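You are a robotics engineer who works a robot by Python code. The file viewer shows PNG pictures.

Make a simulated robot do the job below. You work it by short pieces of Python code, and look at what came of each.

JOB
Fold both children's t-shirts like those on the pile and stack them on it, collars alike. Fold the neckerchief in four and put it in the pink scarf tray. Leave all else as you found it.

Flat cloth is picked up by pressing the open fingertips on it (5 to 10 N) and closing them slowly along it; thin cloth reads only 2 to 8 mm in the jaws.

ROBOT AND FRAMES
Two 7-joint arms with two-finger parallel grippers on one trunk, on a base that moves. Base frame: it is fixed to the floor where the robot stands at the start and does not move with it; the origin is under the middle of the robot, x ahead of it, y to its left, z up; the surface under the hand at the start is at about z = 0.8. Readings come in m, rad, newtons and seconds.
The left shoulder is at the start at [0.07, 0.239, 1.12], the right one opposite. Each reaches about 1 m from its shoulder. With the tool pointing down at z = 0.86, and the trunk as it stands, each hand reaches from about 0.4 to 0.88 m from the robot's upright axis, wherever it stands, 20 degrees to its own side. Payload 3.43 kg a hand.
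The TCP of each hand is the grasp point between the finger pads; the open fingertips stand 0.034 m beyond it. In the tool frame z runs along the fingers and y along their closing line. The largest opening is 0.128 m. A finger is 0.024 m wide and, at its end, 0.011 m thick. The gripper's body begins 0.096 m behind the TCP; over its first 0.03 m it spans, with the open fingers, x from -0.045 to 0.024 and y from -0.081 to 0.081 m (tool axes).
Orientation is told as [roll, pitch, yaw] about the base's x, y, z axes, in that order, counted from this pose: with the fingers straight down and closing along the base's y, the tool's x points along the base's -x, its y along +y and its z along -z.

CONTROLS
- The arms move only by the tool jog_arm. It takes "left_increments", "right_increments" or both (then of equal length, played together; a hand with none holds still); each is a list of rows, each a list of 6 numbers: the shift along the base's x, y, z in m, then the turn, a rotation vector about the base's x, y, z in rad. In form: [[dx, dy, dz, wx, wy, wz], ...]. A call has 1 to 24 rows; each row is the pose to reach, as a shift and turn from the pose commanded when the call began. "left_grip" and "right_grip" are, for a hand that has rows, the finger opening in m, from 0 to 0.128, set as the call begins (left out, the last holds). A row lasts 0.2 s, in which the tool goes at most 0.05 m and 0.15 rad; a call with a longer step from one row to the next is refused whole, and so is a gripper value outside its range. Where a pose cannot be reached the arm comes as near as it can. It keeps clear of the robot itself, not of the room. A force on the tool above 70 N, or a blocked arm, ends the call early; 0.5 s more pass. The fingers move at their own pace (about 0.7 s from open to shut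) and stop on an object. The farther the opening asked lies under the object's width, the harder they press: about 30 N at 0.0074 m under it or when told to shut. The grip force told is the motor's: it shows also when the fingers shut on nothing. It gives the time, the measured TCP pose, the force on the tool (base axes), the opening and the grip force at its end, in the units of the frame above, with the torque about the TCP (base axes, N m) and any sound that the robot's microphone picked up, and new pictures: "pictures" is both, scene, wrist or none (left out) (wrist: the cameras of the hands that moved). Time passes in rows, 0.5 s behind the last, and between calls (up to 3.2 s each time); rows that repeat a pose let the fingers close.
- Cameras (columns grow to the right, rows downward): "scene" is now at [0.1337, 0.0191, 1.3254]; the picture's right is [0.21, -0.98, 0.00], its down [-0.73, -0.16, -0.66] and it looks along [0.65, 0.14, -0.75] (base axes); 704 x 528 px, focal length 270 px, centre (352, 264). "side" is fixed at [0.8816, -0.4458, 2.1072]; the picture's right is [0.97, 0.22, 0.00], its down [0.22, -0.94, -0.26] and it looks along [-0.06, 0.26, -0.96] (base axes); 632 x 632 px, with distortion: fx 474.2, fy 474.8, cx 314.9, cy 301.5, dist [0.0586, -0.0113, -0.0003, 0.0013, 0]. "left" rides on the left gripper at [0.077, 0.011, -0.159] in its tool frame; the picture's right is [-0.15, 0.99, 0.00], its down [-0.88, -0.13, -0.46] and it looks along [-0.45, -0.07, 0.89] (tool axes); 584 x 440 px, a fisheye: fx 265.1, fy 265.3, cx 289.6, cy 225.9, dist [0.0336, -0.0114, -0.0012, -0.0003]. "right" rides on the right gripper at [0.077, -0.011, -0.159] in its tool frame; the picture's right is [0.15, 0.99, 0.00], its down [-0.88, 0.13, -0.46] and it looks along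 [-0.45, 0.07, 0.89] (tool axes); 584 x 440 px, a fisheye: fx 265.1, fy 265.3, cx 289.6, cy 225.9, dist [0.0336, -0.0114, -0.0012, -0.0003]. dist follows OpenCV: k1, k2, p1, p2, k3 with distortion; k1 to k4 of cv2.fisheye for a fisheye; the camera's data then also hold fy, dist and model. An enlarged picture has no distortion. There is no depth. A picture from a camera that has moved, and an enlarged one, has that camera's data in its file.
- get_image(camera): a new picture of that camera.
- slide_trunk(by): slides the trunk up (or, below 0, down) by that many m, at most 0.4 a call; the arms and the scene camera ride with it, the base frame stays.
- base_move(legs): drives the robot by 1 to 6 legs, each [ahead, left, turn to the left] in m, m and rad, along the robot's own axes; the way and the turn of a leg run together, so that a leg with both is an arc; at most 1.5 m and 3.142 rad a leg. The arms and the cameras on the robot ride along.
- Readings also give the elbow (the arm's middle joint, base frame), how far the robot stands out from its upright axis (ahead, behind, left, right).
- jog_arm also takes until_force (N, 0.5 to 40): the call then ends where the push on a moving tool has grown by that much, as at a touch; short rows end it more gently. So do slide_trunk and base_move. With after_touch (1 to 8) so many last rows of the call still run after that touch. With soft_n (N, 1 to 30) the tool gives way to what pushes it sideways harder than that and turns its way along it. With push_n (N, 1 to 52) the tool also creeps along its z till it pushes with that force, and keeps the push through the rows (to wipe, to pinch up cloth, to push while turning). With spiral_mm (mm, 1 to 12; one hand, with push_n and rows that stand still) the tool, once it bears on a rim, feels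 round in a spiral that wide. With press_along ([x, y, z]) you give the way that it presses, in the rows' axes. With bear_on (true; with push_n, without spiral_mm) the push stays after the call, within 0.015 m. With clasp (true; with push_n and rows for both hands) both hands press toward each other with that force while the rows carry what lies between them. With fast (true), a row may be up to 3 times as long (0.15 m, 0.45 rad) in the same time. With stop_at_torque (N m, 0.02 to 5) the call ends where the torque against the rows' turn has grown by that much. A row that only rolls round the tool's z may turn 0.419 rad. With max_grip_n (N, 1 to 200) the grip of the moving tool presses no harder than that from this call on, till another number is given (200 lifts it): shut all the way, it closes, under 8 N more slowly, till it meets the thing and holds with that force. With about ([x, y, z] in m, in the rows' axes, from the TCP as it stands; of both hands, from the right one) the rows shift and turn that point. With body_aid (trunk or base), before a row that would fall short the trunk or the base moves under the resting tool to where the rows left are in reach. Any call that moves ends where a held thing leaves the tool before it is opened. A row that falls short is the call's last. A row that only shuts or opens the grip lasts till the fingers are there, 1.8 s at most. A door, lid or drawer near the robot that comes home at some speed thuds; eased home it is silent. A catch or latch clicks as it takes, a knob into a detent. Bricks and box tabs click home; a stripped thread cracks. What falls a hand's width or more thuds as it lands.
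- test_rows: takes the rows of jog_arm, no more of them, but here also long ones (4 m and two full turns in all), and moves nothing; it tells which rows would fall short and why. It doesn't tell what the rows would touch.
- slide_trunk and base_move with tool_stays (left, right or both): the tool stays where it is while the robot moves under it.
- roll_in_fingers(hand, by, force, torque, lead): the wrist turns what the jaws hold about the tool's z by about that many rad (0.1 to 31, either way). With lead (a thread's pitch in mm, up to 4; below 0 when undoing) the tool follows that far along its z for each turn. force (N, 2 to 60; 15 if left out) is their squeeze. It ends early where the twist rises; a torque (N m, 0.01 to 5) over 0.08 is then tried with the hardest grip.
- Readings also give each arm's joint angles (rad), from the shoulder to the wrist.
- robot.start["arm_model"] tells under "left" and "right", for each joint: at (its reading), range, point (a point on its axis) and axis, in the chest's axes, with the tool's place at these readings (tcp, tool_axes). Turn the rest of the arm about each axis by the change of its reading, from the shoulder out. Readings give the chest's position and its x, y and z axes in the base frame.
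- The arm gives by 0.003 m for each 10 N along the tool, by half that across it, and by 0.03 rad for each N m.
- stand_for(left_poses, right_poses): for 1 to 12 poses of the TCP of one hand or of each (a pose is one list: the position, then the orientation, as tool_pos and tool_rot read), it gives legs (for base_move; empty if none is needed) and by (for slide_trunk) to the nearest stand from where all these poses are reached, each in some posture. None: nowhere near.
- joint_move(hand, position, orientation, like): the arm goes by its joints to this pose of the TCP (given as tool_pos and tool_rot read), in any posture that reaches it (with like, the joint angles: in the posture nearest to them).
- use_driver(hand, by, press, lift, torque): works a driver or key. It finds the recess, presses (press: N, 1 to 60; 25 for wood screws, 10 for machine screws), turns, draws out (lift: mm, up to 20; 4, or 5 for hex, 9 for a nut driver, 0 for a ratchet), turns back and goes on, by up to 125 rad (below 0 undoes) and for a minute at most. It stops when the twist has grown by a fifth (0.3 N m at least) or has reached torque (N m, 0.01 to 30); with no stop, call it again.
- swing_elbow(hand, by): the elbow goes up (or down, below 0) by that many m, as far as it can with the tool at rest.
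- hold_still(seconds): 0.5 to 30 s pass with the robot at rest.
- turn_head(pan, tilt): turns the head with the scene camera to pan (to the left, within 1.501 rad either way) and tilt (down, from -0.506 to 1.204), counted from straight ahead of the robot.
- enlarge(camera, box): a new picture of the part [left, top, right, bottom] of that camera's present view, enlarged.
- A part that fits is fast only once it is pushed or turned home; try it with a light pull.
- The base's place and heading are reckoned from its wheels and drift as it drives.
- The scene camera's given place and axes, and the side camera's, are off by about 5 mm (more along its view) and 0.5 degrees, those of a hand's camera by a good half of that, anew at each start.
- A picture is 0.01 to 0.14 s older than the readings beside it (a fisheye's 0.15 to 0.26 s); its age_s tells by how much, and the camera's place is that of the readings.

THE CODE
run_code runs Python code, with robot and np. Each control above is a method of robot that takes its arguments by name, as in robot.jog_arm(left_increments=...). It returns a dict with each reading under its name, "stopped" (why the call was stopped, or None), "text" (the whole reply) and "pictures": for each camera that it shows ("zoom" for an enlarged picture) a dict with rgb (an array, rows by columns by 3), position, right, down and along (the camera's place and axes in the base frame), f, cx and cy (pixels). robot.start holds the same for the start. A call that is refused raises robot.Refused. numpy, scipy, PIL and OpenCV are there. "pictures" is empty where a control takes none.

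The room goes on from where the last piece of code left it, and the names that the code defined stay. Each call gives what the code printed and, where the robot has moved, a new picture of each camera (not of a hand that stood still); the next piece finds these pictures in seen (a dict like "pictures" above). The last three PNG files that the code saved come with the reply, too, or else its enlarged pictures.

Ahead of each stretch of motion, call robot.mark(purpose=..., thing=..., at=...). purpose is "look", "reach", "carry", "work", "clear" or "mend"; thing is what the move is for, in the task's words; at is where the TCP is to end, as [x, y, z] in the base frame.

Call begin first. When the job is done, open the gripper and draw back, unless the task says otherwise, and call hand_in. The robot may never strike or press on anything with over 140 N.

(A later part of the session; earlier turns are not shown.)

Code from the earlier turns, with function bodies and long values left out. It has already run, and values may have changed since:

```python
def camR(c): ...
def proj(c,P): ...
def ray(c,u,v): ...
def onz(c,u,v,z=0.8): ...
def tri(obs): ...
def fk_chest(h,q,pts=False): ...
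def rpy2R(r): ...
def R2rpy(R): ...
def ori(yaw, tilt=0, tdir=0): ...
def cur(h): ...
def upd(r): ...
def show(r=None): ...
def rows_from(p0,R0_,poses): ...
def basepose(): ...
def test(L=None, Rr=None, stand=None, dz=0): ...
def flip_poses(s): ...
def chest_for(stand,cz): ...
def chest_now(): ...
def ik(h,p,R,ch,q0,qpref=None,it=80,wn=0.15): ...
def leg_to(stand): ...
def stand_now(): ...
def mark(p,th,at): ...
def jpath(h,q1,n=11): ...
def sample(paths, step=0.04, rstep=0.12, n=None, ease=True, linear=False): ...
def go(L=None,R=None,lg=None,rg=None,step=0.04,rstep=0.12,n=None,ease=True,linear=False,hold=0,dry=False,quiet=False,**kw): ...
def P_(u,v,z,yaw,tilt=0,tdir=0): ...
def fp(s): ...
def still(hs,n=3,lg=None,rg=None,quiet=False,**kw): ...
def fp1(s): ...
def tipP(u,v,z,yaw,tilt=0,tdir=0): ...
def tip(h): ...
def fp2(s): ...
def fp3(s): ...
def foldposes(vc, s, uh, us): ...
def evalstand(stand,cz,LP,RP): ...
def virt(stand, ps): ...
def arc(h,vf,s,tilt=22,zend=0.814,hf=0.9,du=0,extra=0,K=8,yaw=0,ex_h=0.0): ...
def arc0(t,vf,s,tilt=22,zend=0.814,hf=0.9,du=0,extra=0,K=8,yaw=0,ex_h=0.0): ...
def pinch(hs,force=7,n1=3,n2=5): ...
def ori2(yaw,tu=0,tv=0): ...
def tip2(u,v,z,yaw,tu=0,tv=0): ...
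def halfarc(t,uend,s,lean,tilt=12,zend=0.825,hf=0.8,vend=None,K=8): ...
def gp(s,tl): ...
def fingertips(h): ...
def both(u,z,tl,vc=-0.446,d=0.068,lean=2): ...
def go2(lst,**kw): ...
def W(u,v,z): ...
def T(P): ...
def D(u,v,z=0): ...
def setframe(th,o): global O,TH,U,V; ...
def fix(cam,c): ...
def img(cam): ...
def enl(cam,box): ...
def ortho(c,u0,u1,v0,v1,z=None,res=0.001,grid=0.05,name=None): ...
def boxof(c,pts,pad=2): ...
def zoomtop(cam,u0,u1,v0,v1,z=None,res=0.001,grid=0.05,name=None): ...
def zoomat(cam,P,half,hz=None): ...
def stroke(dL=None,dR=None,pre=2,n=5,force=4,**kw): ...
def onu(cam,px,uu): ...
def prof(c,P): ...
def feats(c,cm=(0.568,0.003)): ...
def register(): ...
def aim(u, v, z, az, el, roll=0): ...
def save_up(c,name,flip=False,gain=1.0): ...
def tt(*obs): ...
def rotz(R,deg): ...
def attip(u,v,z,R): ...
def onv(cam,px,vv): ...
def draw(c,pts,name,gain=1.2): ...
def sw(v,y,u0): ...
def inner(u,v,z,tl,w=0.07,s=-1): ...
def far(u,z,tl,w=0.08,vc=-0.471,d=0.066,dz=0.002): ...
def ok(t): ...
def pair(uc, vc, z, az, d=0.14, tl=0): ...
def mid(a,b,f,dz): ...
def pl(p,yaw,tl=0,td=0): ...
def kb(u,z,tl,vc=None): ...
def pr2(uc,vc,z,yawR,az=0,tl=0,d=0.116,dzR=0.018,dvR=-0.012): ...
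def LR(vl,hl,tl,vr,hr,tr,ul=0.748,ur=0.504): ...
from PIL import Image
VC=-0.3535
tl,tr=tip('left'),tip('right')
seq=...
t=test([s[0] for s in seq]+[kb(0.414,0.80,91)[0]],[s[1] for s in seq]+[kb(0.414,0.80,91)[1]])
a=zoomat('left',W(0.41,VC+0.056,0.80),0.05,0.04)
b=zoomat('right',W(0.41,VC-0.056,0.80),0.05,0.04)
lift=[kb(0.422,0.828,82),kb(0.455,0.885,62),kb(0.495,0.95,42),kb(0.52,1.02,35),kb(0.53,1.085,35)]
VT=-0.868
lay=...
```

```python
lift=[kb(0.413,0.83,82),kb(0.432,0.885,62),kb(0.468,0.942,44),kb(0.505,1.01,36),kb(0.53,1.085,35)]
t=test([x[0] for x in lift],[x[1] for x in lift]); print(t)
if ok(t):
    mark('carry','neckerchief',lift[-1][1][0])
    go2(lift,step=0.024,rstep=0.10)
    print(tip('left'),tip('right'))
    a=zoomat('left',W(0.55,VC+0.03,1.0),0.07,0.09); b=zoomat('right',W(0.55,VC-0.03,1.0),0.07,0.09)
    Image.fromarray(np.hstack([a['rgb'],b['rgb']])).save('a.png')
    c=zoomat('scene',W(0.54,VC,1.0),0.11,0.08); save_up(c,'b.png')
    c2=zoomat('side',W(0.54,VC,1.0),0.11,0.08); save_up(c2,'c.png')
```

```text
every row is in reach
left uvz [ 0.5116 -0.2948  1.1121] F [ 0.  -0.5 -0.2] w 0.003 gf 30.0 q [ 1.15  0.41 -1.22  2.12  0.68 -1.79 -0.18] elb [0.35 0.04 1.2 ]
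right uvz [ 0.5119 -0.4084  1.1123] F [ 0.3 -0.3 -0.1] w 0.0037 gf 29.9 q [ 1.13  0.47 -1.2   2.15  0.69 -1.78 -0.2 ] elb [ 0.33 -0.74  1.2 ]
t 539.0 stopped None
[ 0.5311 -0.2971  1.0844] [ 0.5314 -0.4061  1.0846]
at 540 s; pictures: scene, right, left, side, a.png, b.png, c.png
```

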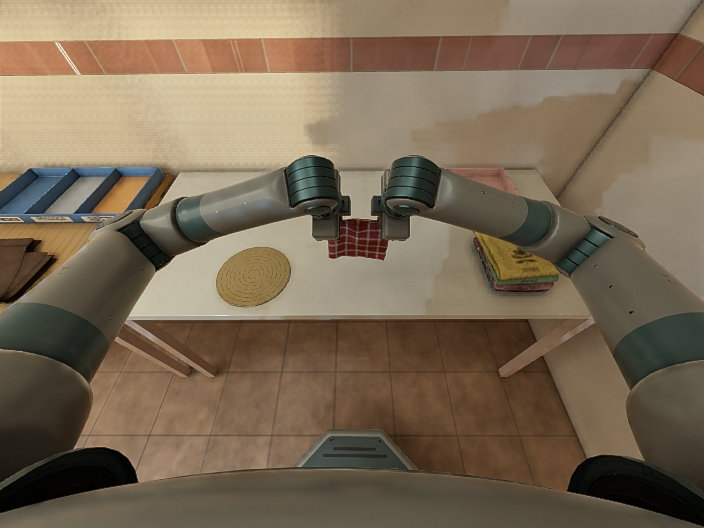

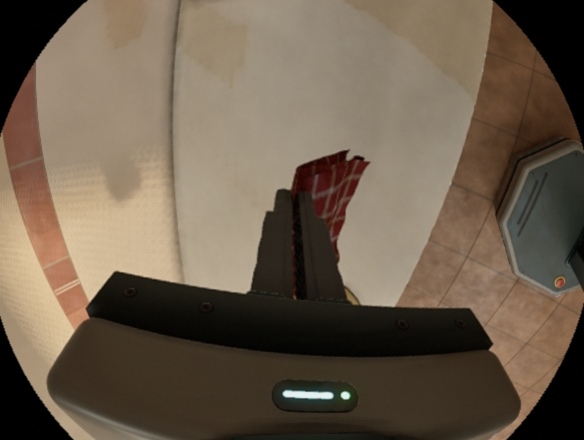

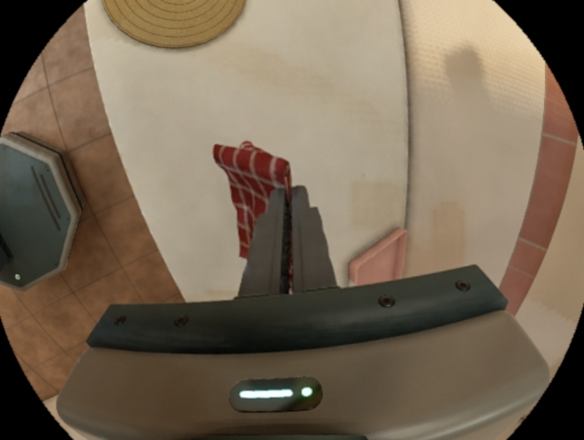

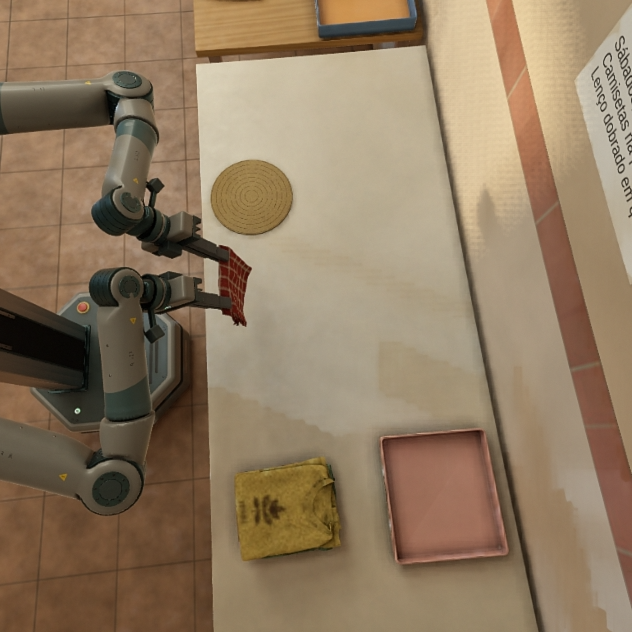

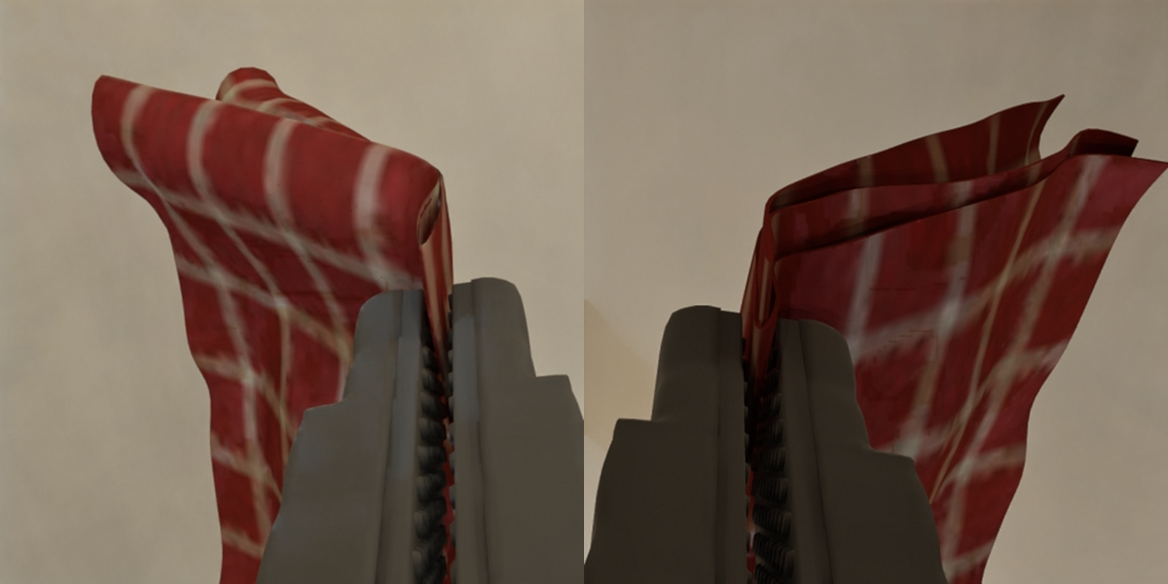

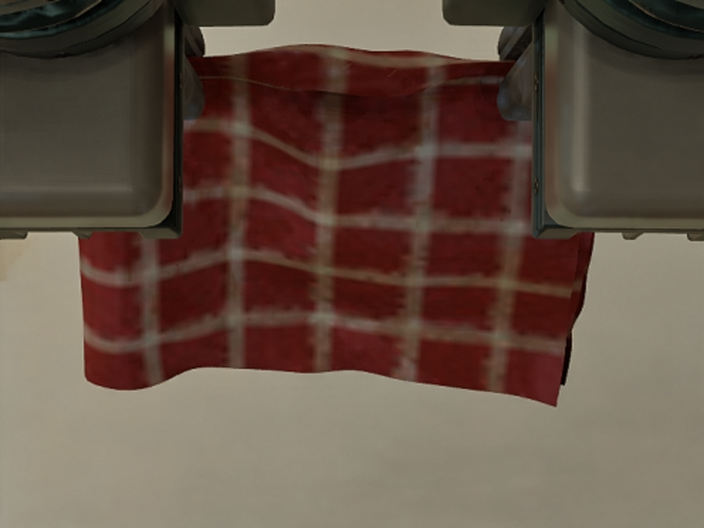

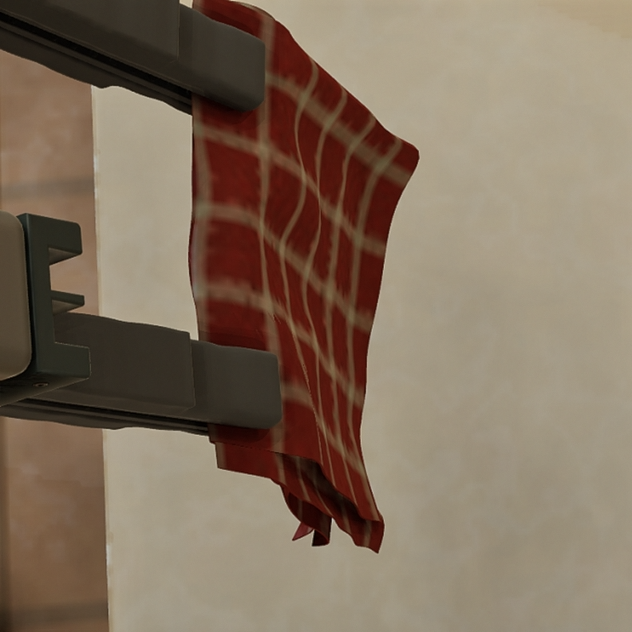

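```python
mark('carry','neckerchief',W(0.78,-0.868,1.112))
r=upd(robot.base_move(legs=[leg_to((0.17,-0.80,0))])); show(r)
register()
print(tip('left'),tip('right'))
c=zoomat('scene',W(1.005,-0.868,0.82),0.2,0.03); save_up(c,'a.png')
zoomtop('side',0.60,1.20,-1.10,-0.62,0.84,0.0008,0.05,name='b.png')
```

```text
left uvz [ 0.7784 -0.772   1.1118] F [ 0.2 -0.3  0.5] w 0.003 gf 29.8 q [ 1.15  0.41 -1.22  2.12  0.69 -1.79 -0.18] elb [ 0.62 -0.43  1.2 ]
right uvz [ 0.7778 -0.8899  1.1118] F [ 0.  -0.1  0.5] w 0.0037 gf 29.3 q [ 1.13  0.47 -1.2   2.15  0.69 -1.78 -0.21] elb [ 0.6  -1.22  1.2 ]
t 543.4 stopped None
mat poorly seen (array([0.4254, 0.0099]), 44, array([ 0.5797, -0.0018]), 9)
[ 0.7976 -0.7746  1.0839] [ 0.7974 -0.8878  1.0841]
at 543 s; pictures: scene, right, left, side, a.png, b.png
```

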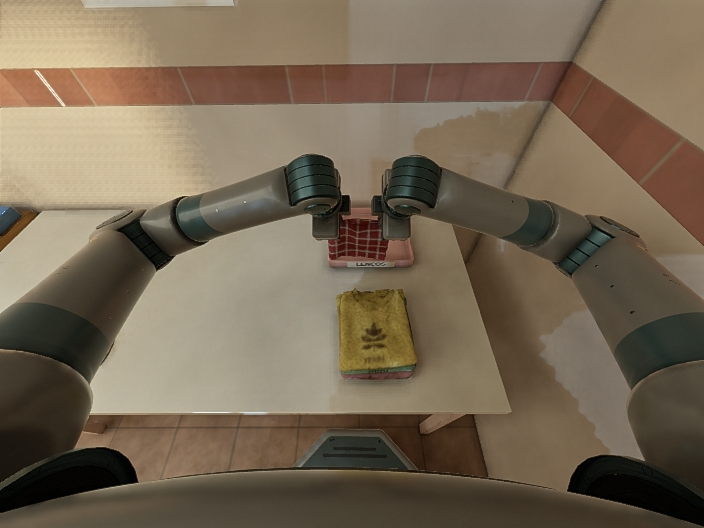

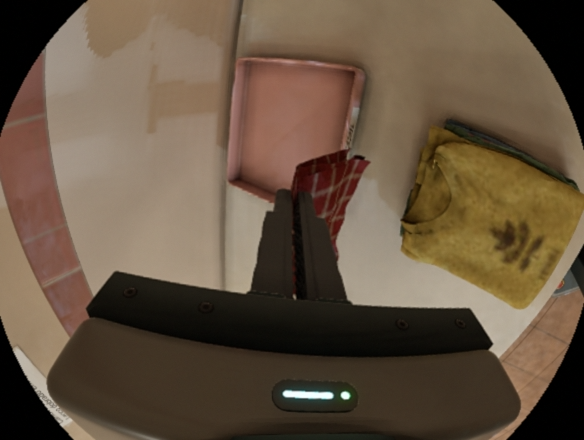

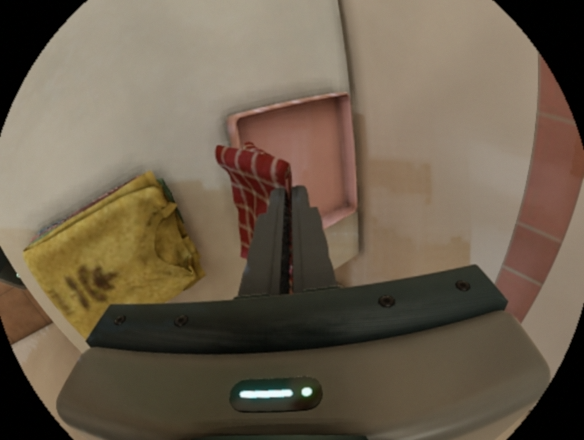

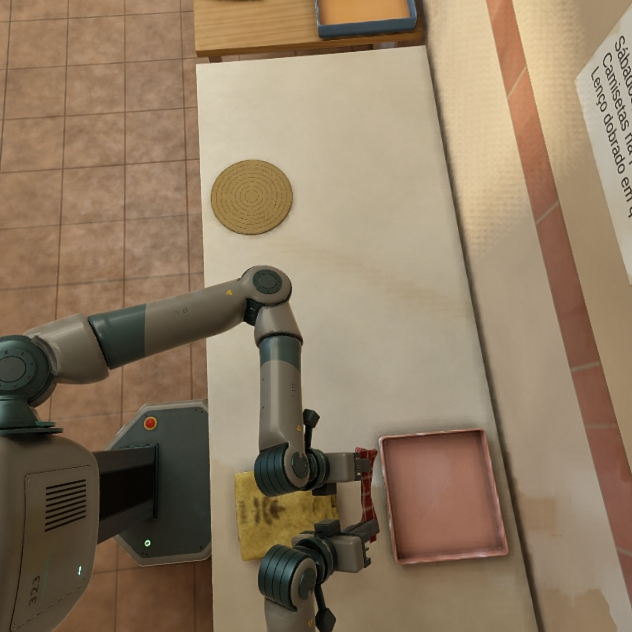

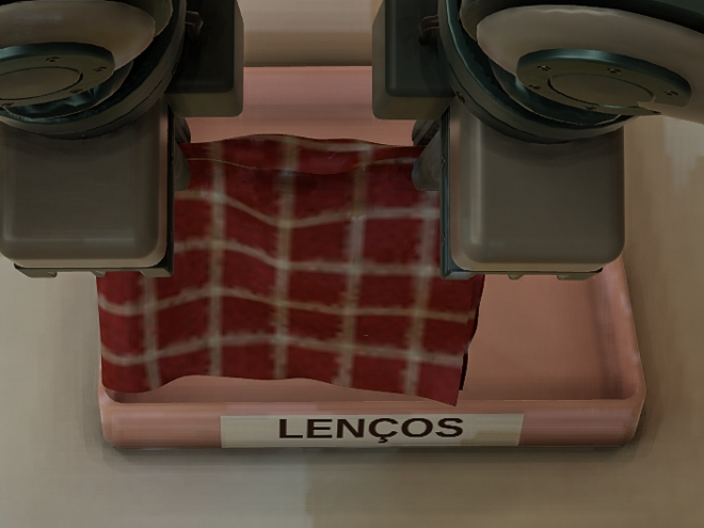

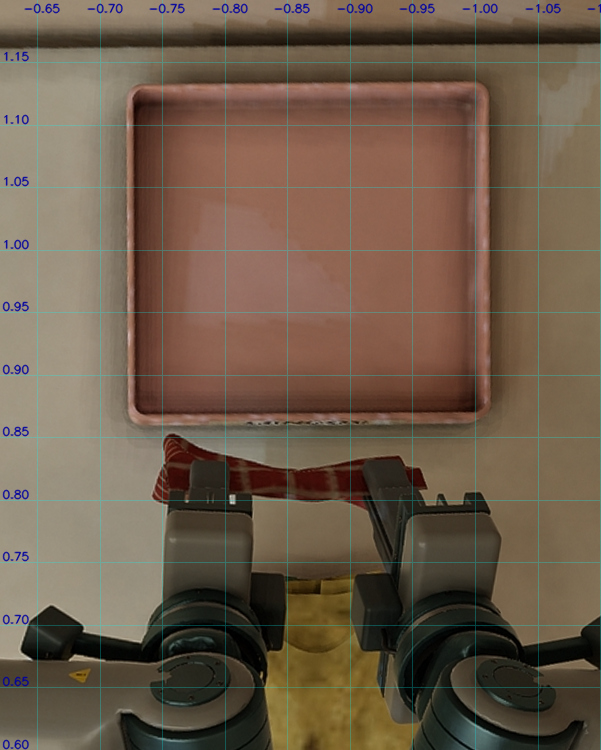

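```python
a=zoomat('left',W(1.0,-0.868,0.82),0.2,0.03); b=zoomat('right',W(1.0,-0.868,0.82),0.2,0.03)
ortho(a,0.80,1.20,-1.07,-0.67,0.84,0.0007,0.05,'a.png'); ortho(b,0.80,1.20,-1.07,-0.67,0.84,0.0007,0.05,'b.png'); ortho(c,0.80,1.20,-1.07,-0.67,0.84,0.0007,0.05,'c.png')
print(stand_now())
```

```text
(np.float64(0.1672), np.float64(-0.8069), np.float64(-0.66))
at 543 s; pictures: a.png, b.png, c.png
```

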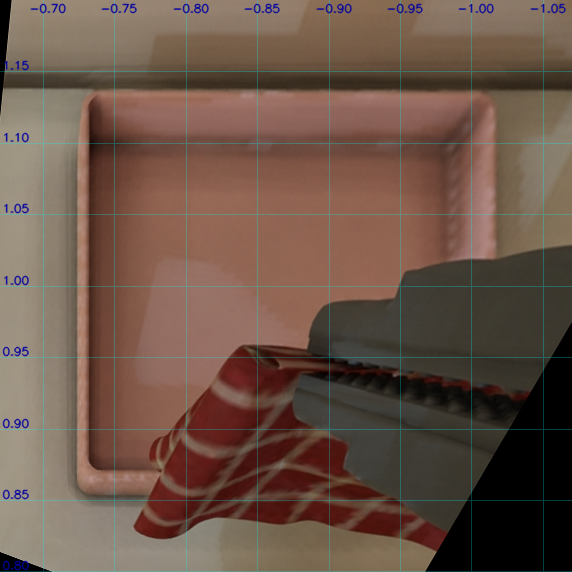

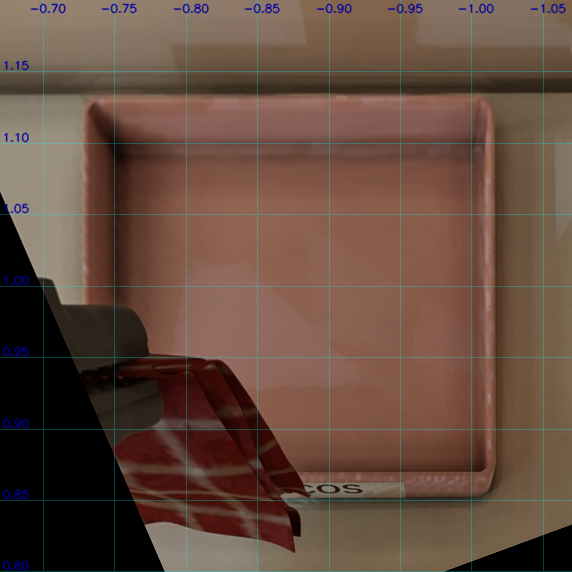

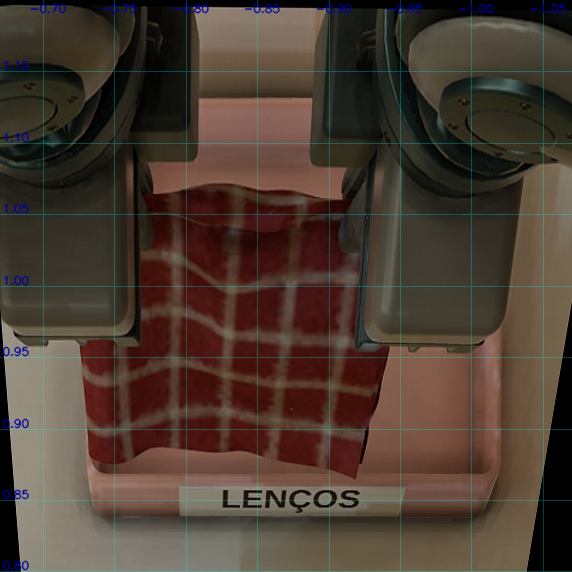

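```python
VC=-0.871; DK=0.057
s=[kb(0.94,1.065,37,-0.856),kb(1.055,1.025,39,-0.869),kb(1.092,0.985,40)]
lay=[kb(1.094,0.955,40),kb(1.07,0.938,40),kb(1.035,0.918,40),kb(0.995,0.885,38),kb(0.962,0.847,36),kb(0.937,0.821,34)]
t=test([x[0] for x in s+lay],[x[1] for x in s+lay]); print(t)
if ok(t):
    mark('carry','neckerchief',lay[-1][1][0])
    go2(s,step=0.026,rstep=0.10)
    print(tip('left'),tip('right'))
    a=zoomat('left',W(1.09,VC+0.03,0.90),0.08,0.10); b=zoomat('right',W(1.09,VC-0.03,0.90),0.08,0.10)
    Image.fromarray(np.hstack([a['rgb'],b['rgb']])).save('a.png')
    c=zoomat('scene',W(1.07,VC,0.89),0.15,0.08); save_up(c,'b.png')
    c2=zoomat('side',W(1.07,VC,0.89),0.15,0.08); save_up(c2,'c.png')
```

```text
every row is in reach
left uvz [ 1.0682 -0.8091  1.0103] F [ 0.4 -1.  -1.3] w 0.003 gf 30.3 q [ 1.2   0.05 -1.23  0.86  0.61 -1.02 -0.7 ] elb [ 0.65 -0.59  1.21]
right uvz [ 1.0707 -0.9265  1.0087] F [ 0.1  0.  -0.4] w 0.0037 gf 29.5 q [ 1.17  0.24 -1.18  1.    0.67 -1.   -0.81] elb [ 0.63 -1.13  1.21]
t 547.5 stopped None
[ 1.09   -0.8113  0.9843] [ 1.0926 -0.9241  0.9828]
at 548 s; pictures: scene, right, left, side, a.png, b.png, c.png
```

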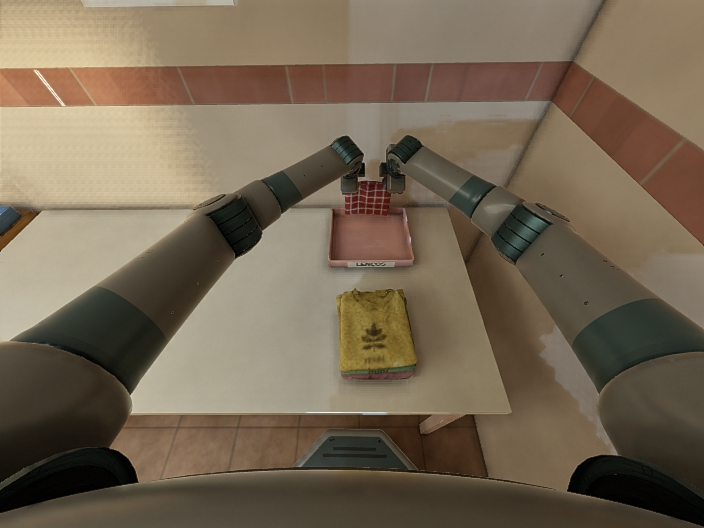

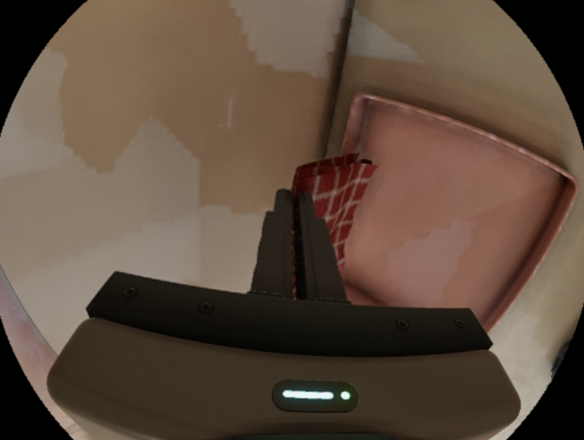

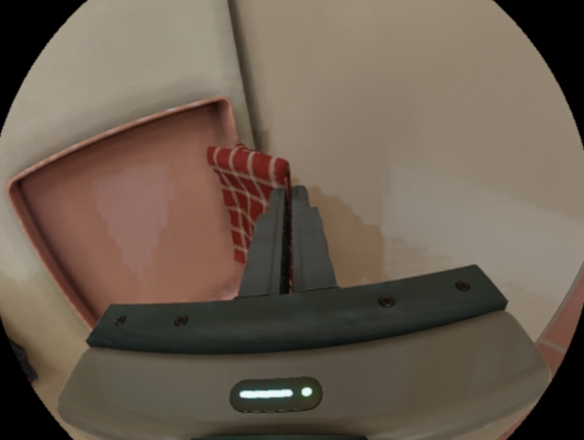

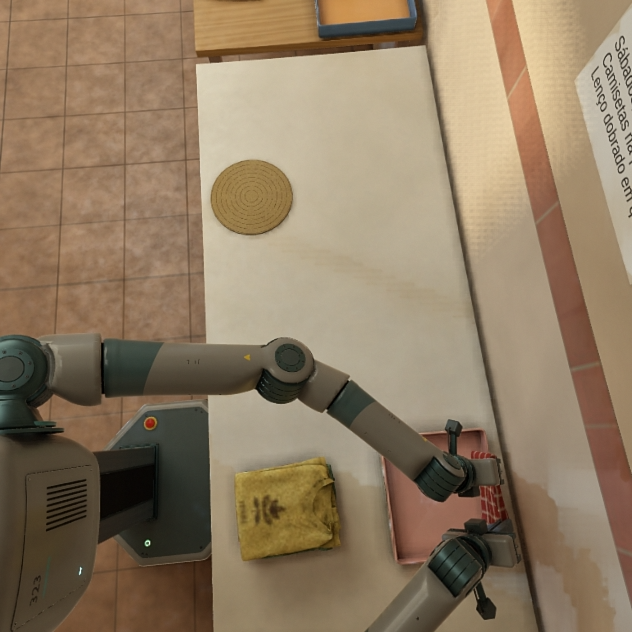

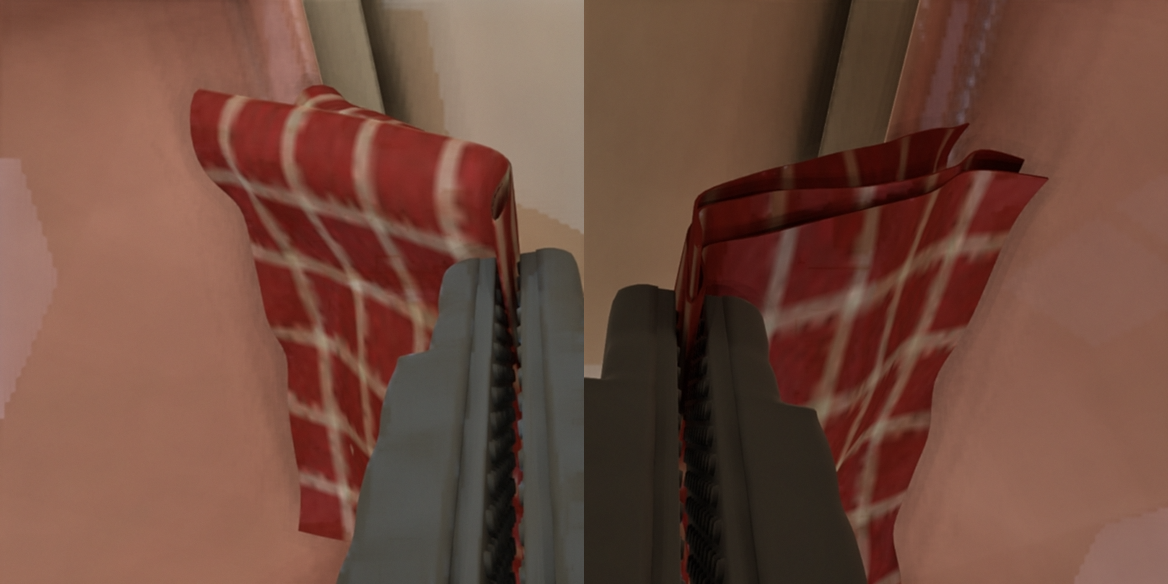

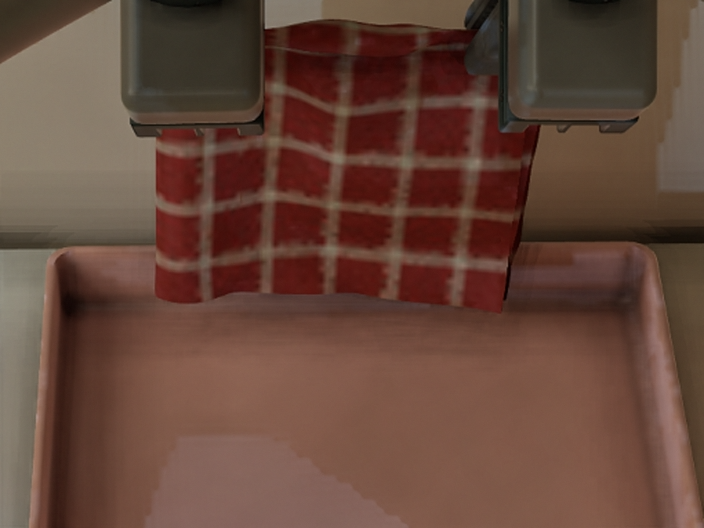

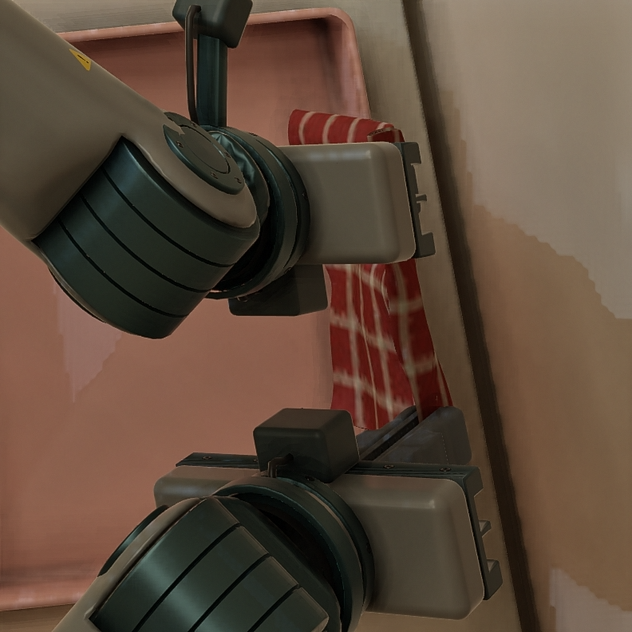

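```python
print('near R corner',tt((a,299,530),(b,1047-584,177)),tt((c,502,313),(b,1047-584,177)))
print('near L',tt((a,196,92),(c,157,297)))
print('inner R',tt((c,505,300),(b,1022-584,165)))
print('far L (z .84)',T(onz(a,312,87,0.84)),'far R',T(onz(b,968-584,124,0.84)))
for p in((260,293),(330,293),(400,300)): print('mid',T(onz(c,*p,0.84)))
# tray floor corners
print('floor', T(onz(c,75,305,0.805)),T(onz(c,630,302,0.805)))
```

```text
near R corner (array([ 1.0803, -0.9385,  0.8432]), array([0.0005, 0.0005])) (array([ 1.0767, -0.9419,  0.8476]), array([0.0025, 0.0025]))
near L (array([ 1.0968, -0.7824,  0.8371]), array([0.0026, 0.0026]))
inner R (array([ 1.0832, -0.9435,  0.8498]), array([0.0027, 0.0027]))
far L (z .84) [ 1.133  -0.7881  0.84  ] far R [ 1.1069 -0.9445  0.84  ]
mid [ 1.0973 -0.8331  0.84  ]
mid [ 1.097  -0.8658  0.84  ]
mid [ 1.0919 -0.8983  0.84  ]
floor [ 1.128  -0.7438  0.805 ] [ 1.1276 -1.0152  0.805 ]
at 548 s; pictures: none, as the robot has not moved
```

```python
VC=-0.876
lay=[kb(1.086,0.972,40,-0.874),kb(1.086,0.956,40),kb(1.064,0.941,40),kb(1.028,0.923,39),kb(0.988,0.892,37),kb(0.954,0.855,33),kb(0.930,0.824,30)]
t=test([x[0] for x in lay],[x[1] for x in lay]); print(t)
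if ok(t):
    mark('carry','neckerchief',lay[-1][1][0])
    go2(lay,step=0.016,rstep=0.10)
    print(tip('left'),tip('right'))
    a=zoomat('left',W(1.0,VC+0.02,0.815),0.11,0.02); b=zoomat('right',W(1.0,VC-0.02,0.815),0.11,0.02)
    Image.fromarray(np.hstack([a['rgb'],b['rgb']])).save('a.png')
    c=zoomat('scene',W(1.0,VC,0.82),0.17,0.03); save_up(c,'b.png')
    zoomtop('side',0.82,1.18,-1.05,-0.69,0.812,0.0005,0.05,name='c.png')
```

```text
every row is in reach
left uvz [ 0.9134 -0.8202  0.8559] F [ 0.3 -0.2  0.3] w 0.003 gf 30.1 q [ 0.94  0.17 -1.32  1.22  0.5  -1.15 -0.46] elb [ 0.59 -0.54  1.11]
right uvz [ 0.911  -0.9361  0.857 ] F [-0.2 -0.4  0.2] w 0.0037 gf 30.0 q [ 0.9   0.4  -1.25  1.37  0.57 -1.11 -0.59] elb [ 0.56 -1.19  1.11]
t 553.0 stopped None
[ 0.9304 -0.8226  0.8266] [ 0.9278 -0.9338  0.8275]
at 553 s; pictures: scene, right, left, side, a.png, b.png, c.png
```

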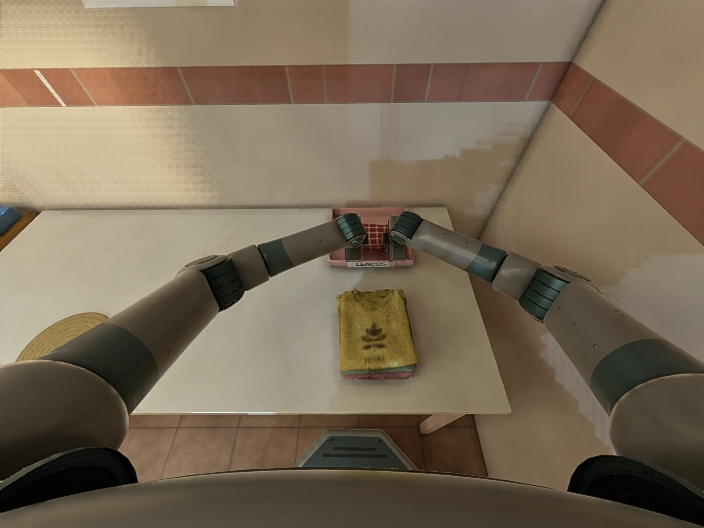

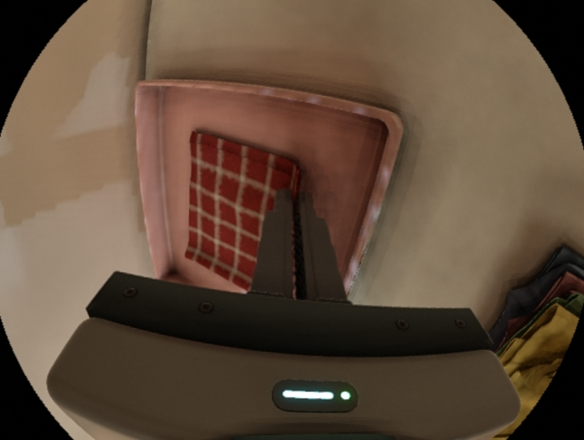

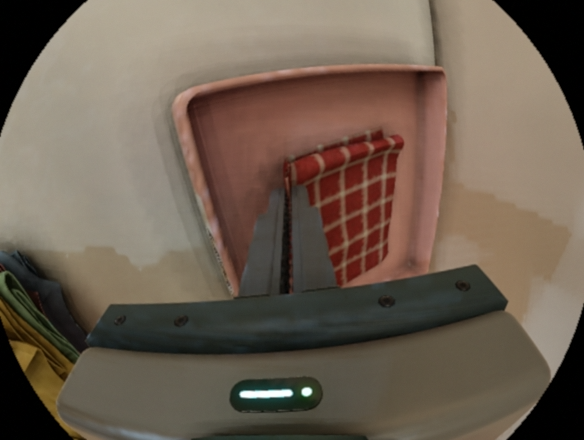

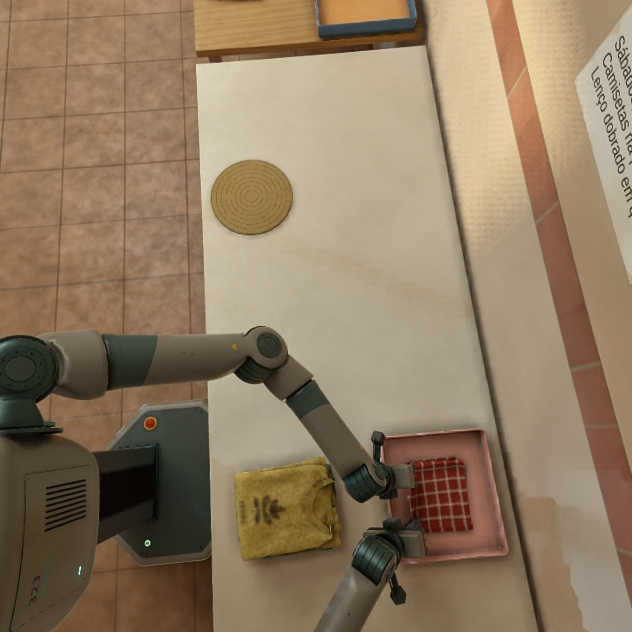

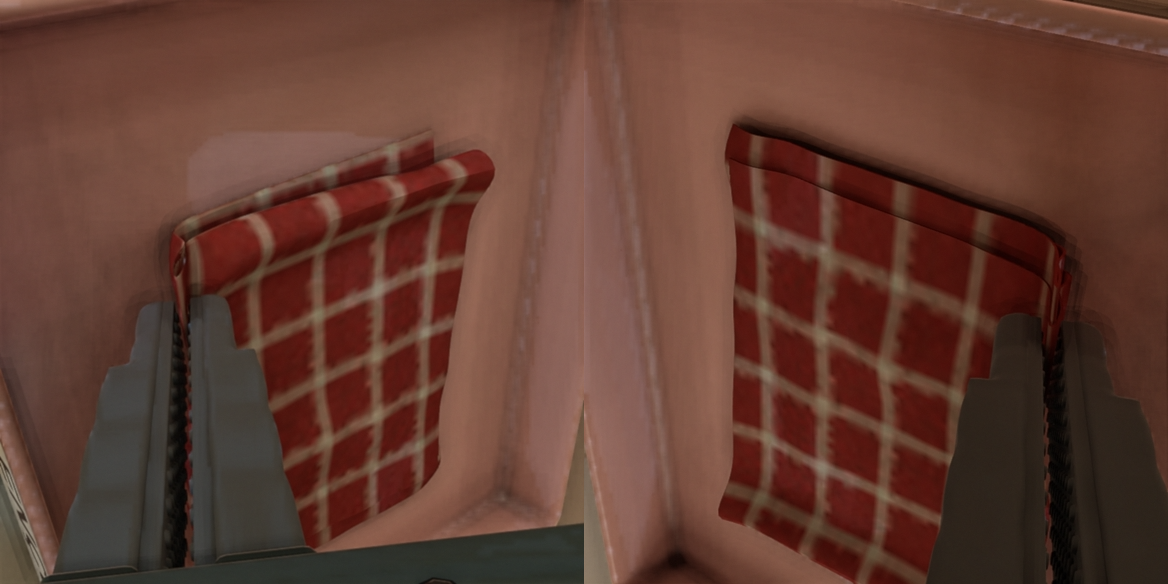

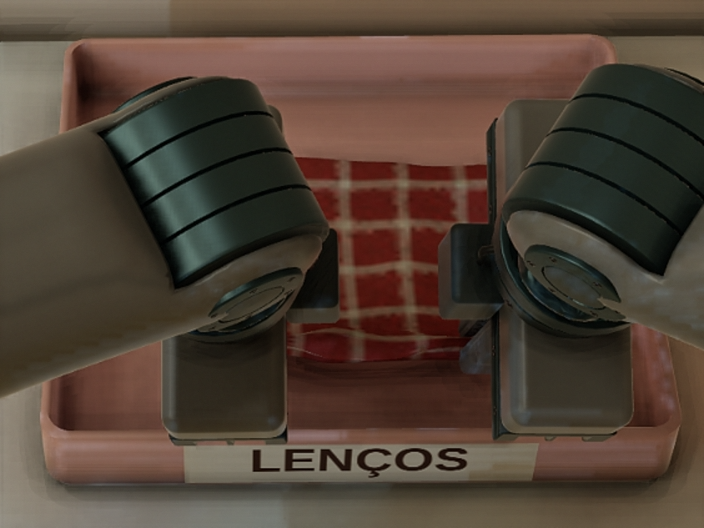

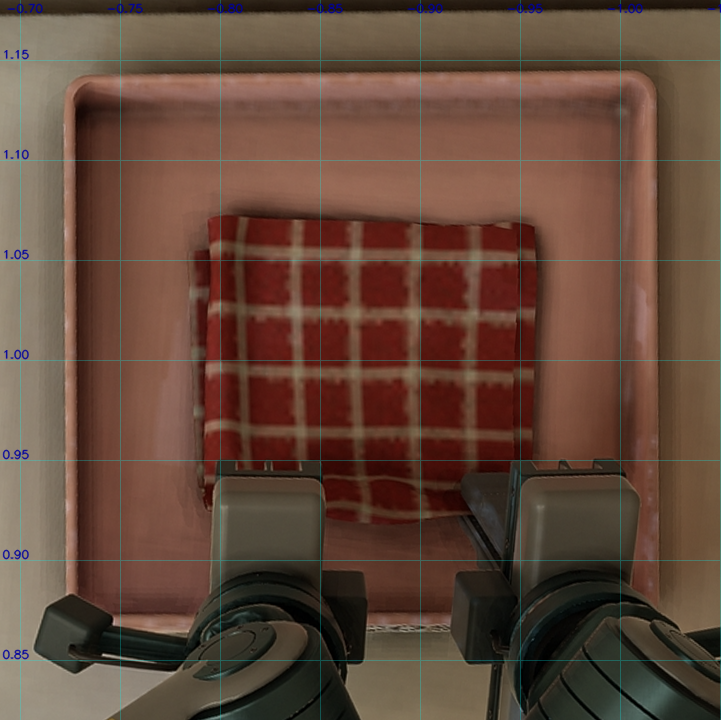

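```python
VC=-0.878
s=[kb(0.926,0.824,30),kb(0.922,0.828,30),kb(0.910,0.85,29),kb(0.895,0.885,27)]
s2=[both(0.85,0.96,22,VC,0.09,2),both(0.76,1.03,15,-0.86,0.17,0),both(0.68,1.06,10,-0.83,0.22,0)]
t=test([x[0] for x in s+s2],[x[1] for x in s+s2]); print(t)
if ok(t):
    mark('clear','neckerchief',s[-1][1][0])
    go2(s,lg=0.026,rg=0.026,step=0.010,rstep=0.06)
    print(tip('left'),tip('right'))
    a=zoomat('left',W(0.99,VC+0.02,0.815),0.11,0.02); b=zoomat('right',W(0.99,VC-0.02,0.815),0.11,0.02)
    Image.fromarray(np.hstack([a['rgb'],b['rgb']])).save('a.png')
    zoomtop('side',0.82,1.18,-1.05,-0.69,0.812,0.0005,0.05,name='c.png')
```

```text
every row is in reach
left uvz [ 0.8812 -0.8164  0.9143] F [ 0.2 -0.4 -0.1] w 0.0263 gf 0.1 q [ 0.99  0.24 -1.3   1.45  0.6  -1.34 -0.42] elb [ 0.6  -0.5   1.13]
right uvz [ 0.8794 -0.9384  0.9135] F [ 0.5 -0.6 -0.2] w 0.0258 gf 0.0 q [ 0.95  0.48 -1.25  1.59  0.64 -1.28 -0.52] elb [ 0.56 -1.22  1.14]
t 555.3 stopped None
[ 0.8965 -0.819   0.8841] [ 0.8951 -0.9362  0.8834]
at 555 s; pictures: scene, right, left, side, a.png, c.png
```

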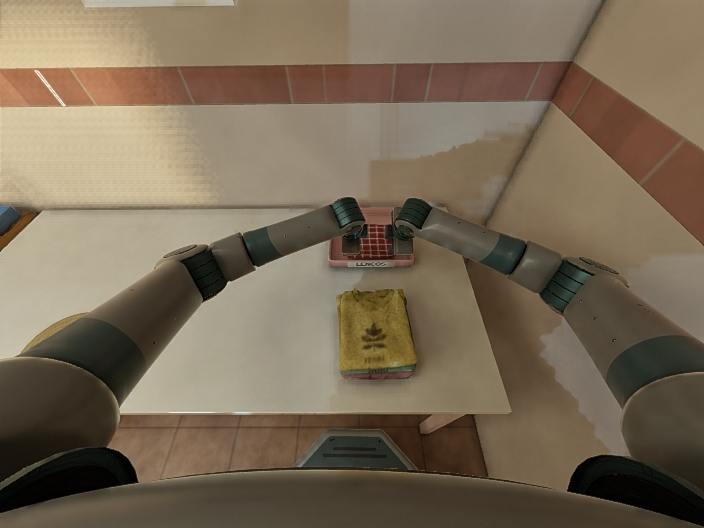

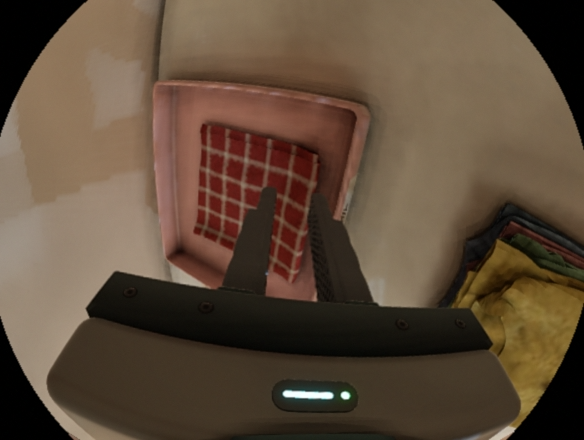

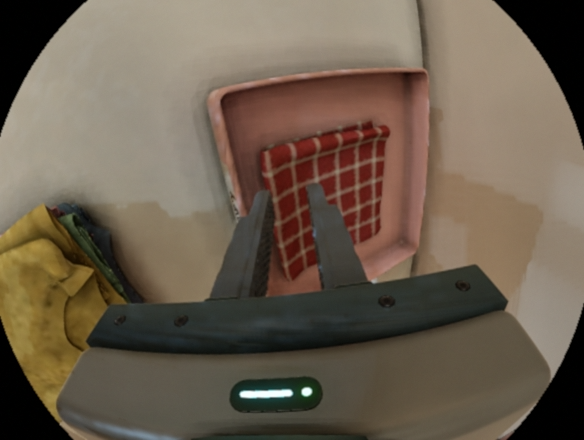

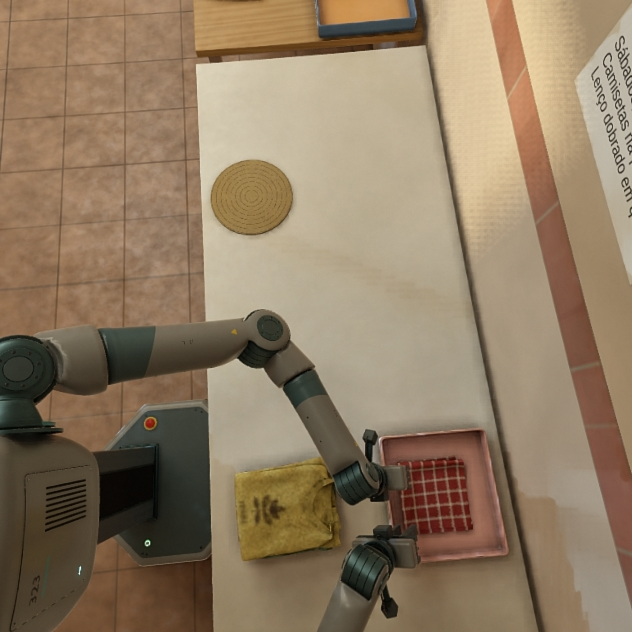

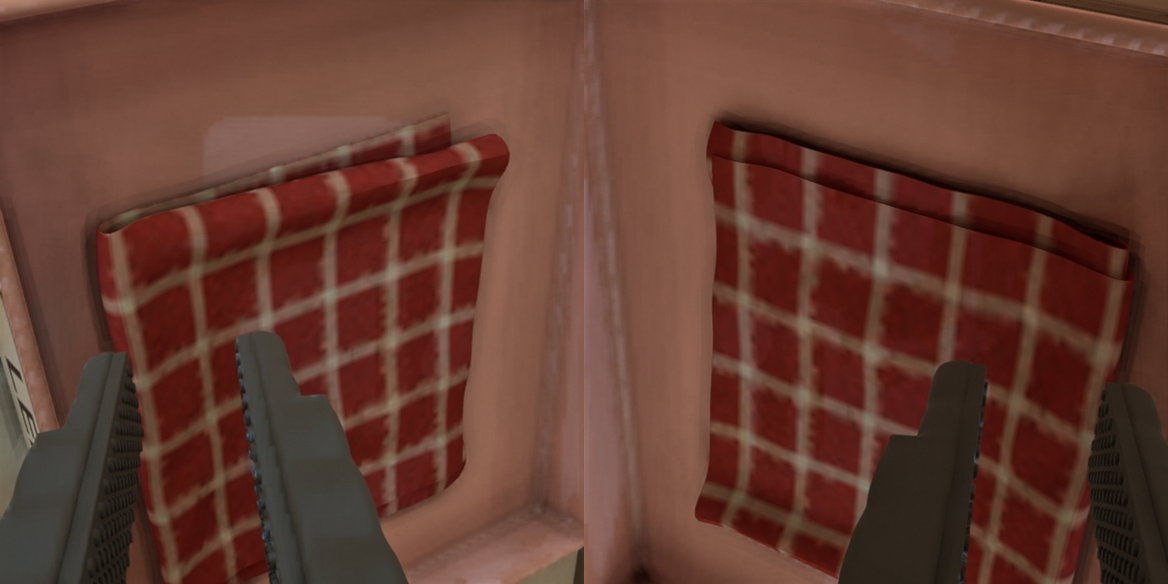

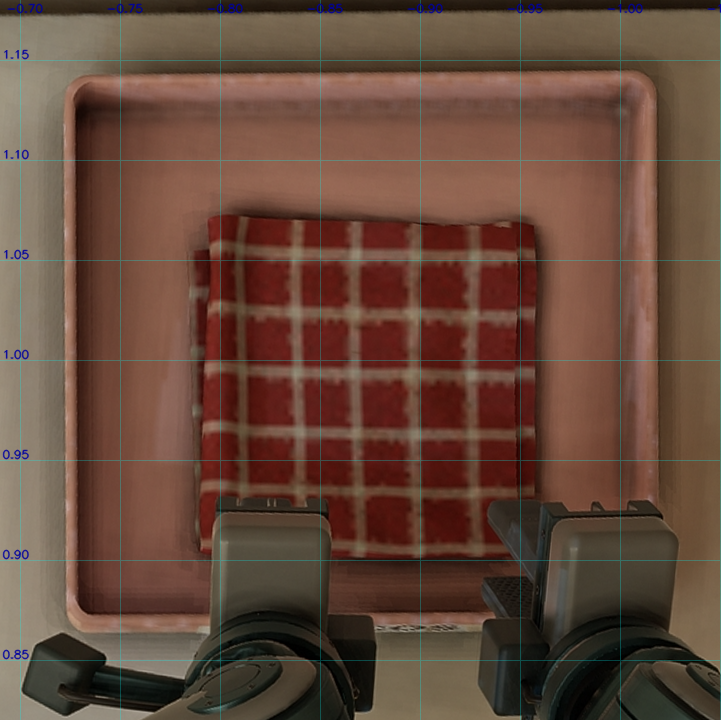

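```python
Ls=[tip2(0.86,-0.78,0.96,-90,24,-2),tip2(0.78,-0.69,1.04,-90,22,0),tip2(0.72,-0.62,1.08,-90,20,0)]
Rs=[tip2(0.86,-0.93,0.96,90,24,2),tip2(0.79,-0.915,1.04,90,22,0),tip2(0.74,-0.90,1.09,90,20,0)]
t=test(Ls,Rs); print(t)
if ok(t):
    mark('clear','neckerchief',Rs[-1][0])
    go(Ls,Rs,lg=0.09,rg=0.09)
    zoomtop('side',0.82,1.18,-1.05,-0.69,0.812,0.0005,0.05,name='a.png')
    c=zoomat('scene',W(0.615,-0.865,0.86),0.16,0.06); save_up(c,'b.png')
    c=zoomat('left',W(0.615,-0.865,0.86),0.15,0.06); save_up(c,'c.png')
```

```text
every row is in reach
left uvz [ 0.7073 -0.6215  1.1111] F [ 0.4 -1.   0. ] w 0.0902 gf 0.1 q [ 1.22  0.77 -1.21  2.29  1.1  -1.77 -0.18] elb [ 0.56 -0.3   1.26]
right uvz [ 0.7295 -0.8989  1.1227] F [ 1.4 -0.2 -0.5] w 0.0894 gf 0.1 q [ 1.37  0.5  -1.36  2.13  1.12 -1.76 -0.04] elb [ 0.62 -1.23  1.29]
t 557.9 stopped None
at 558 s; pictures: scene, right, left, side, a.png, b.png, c.png
```

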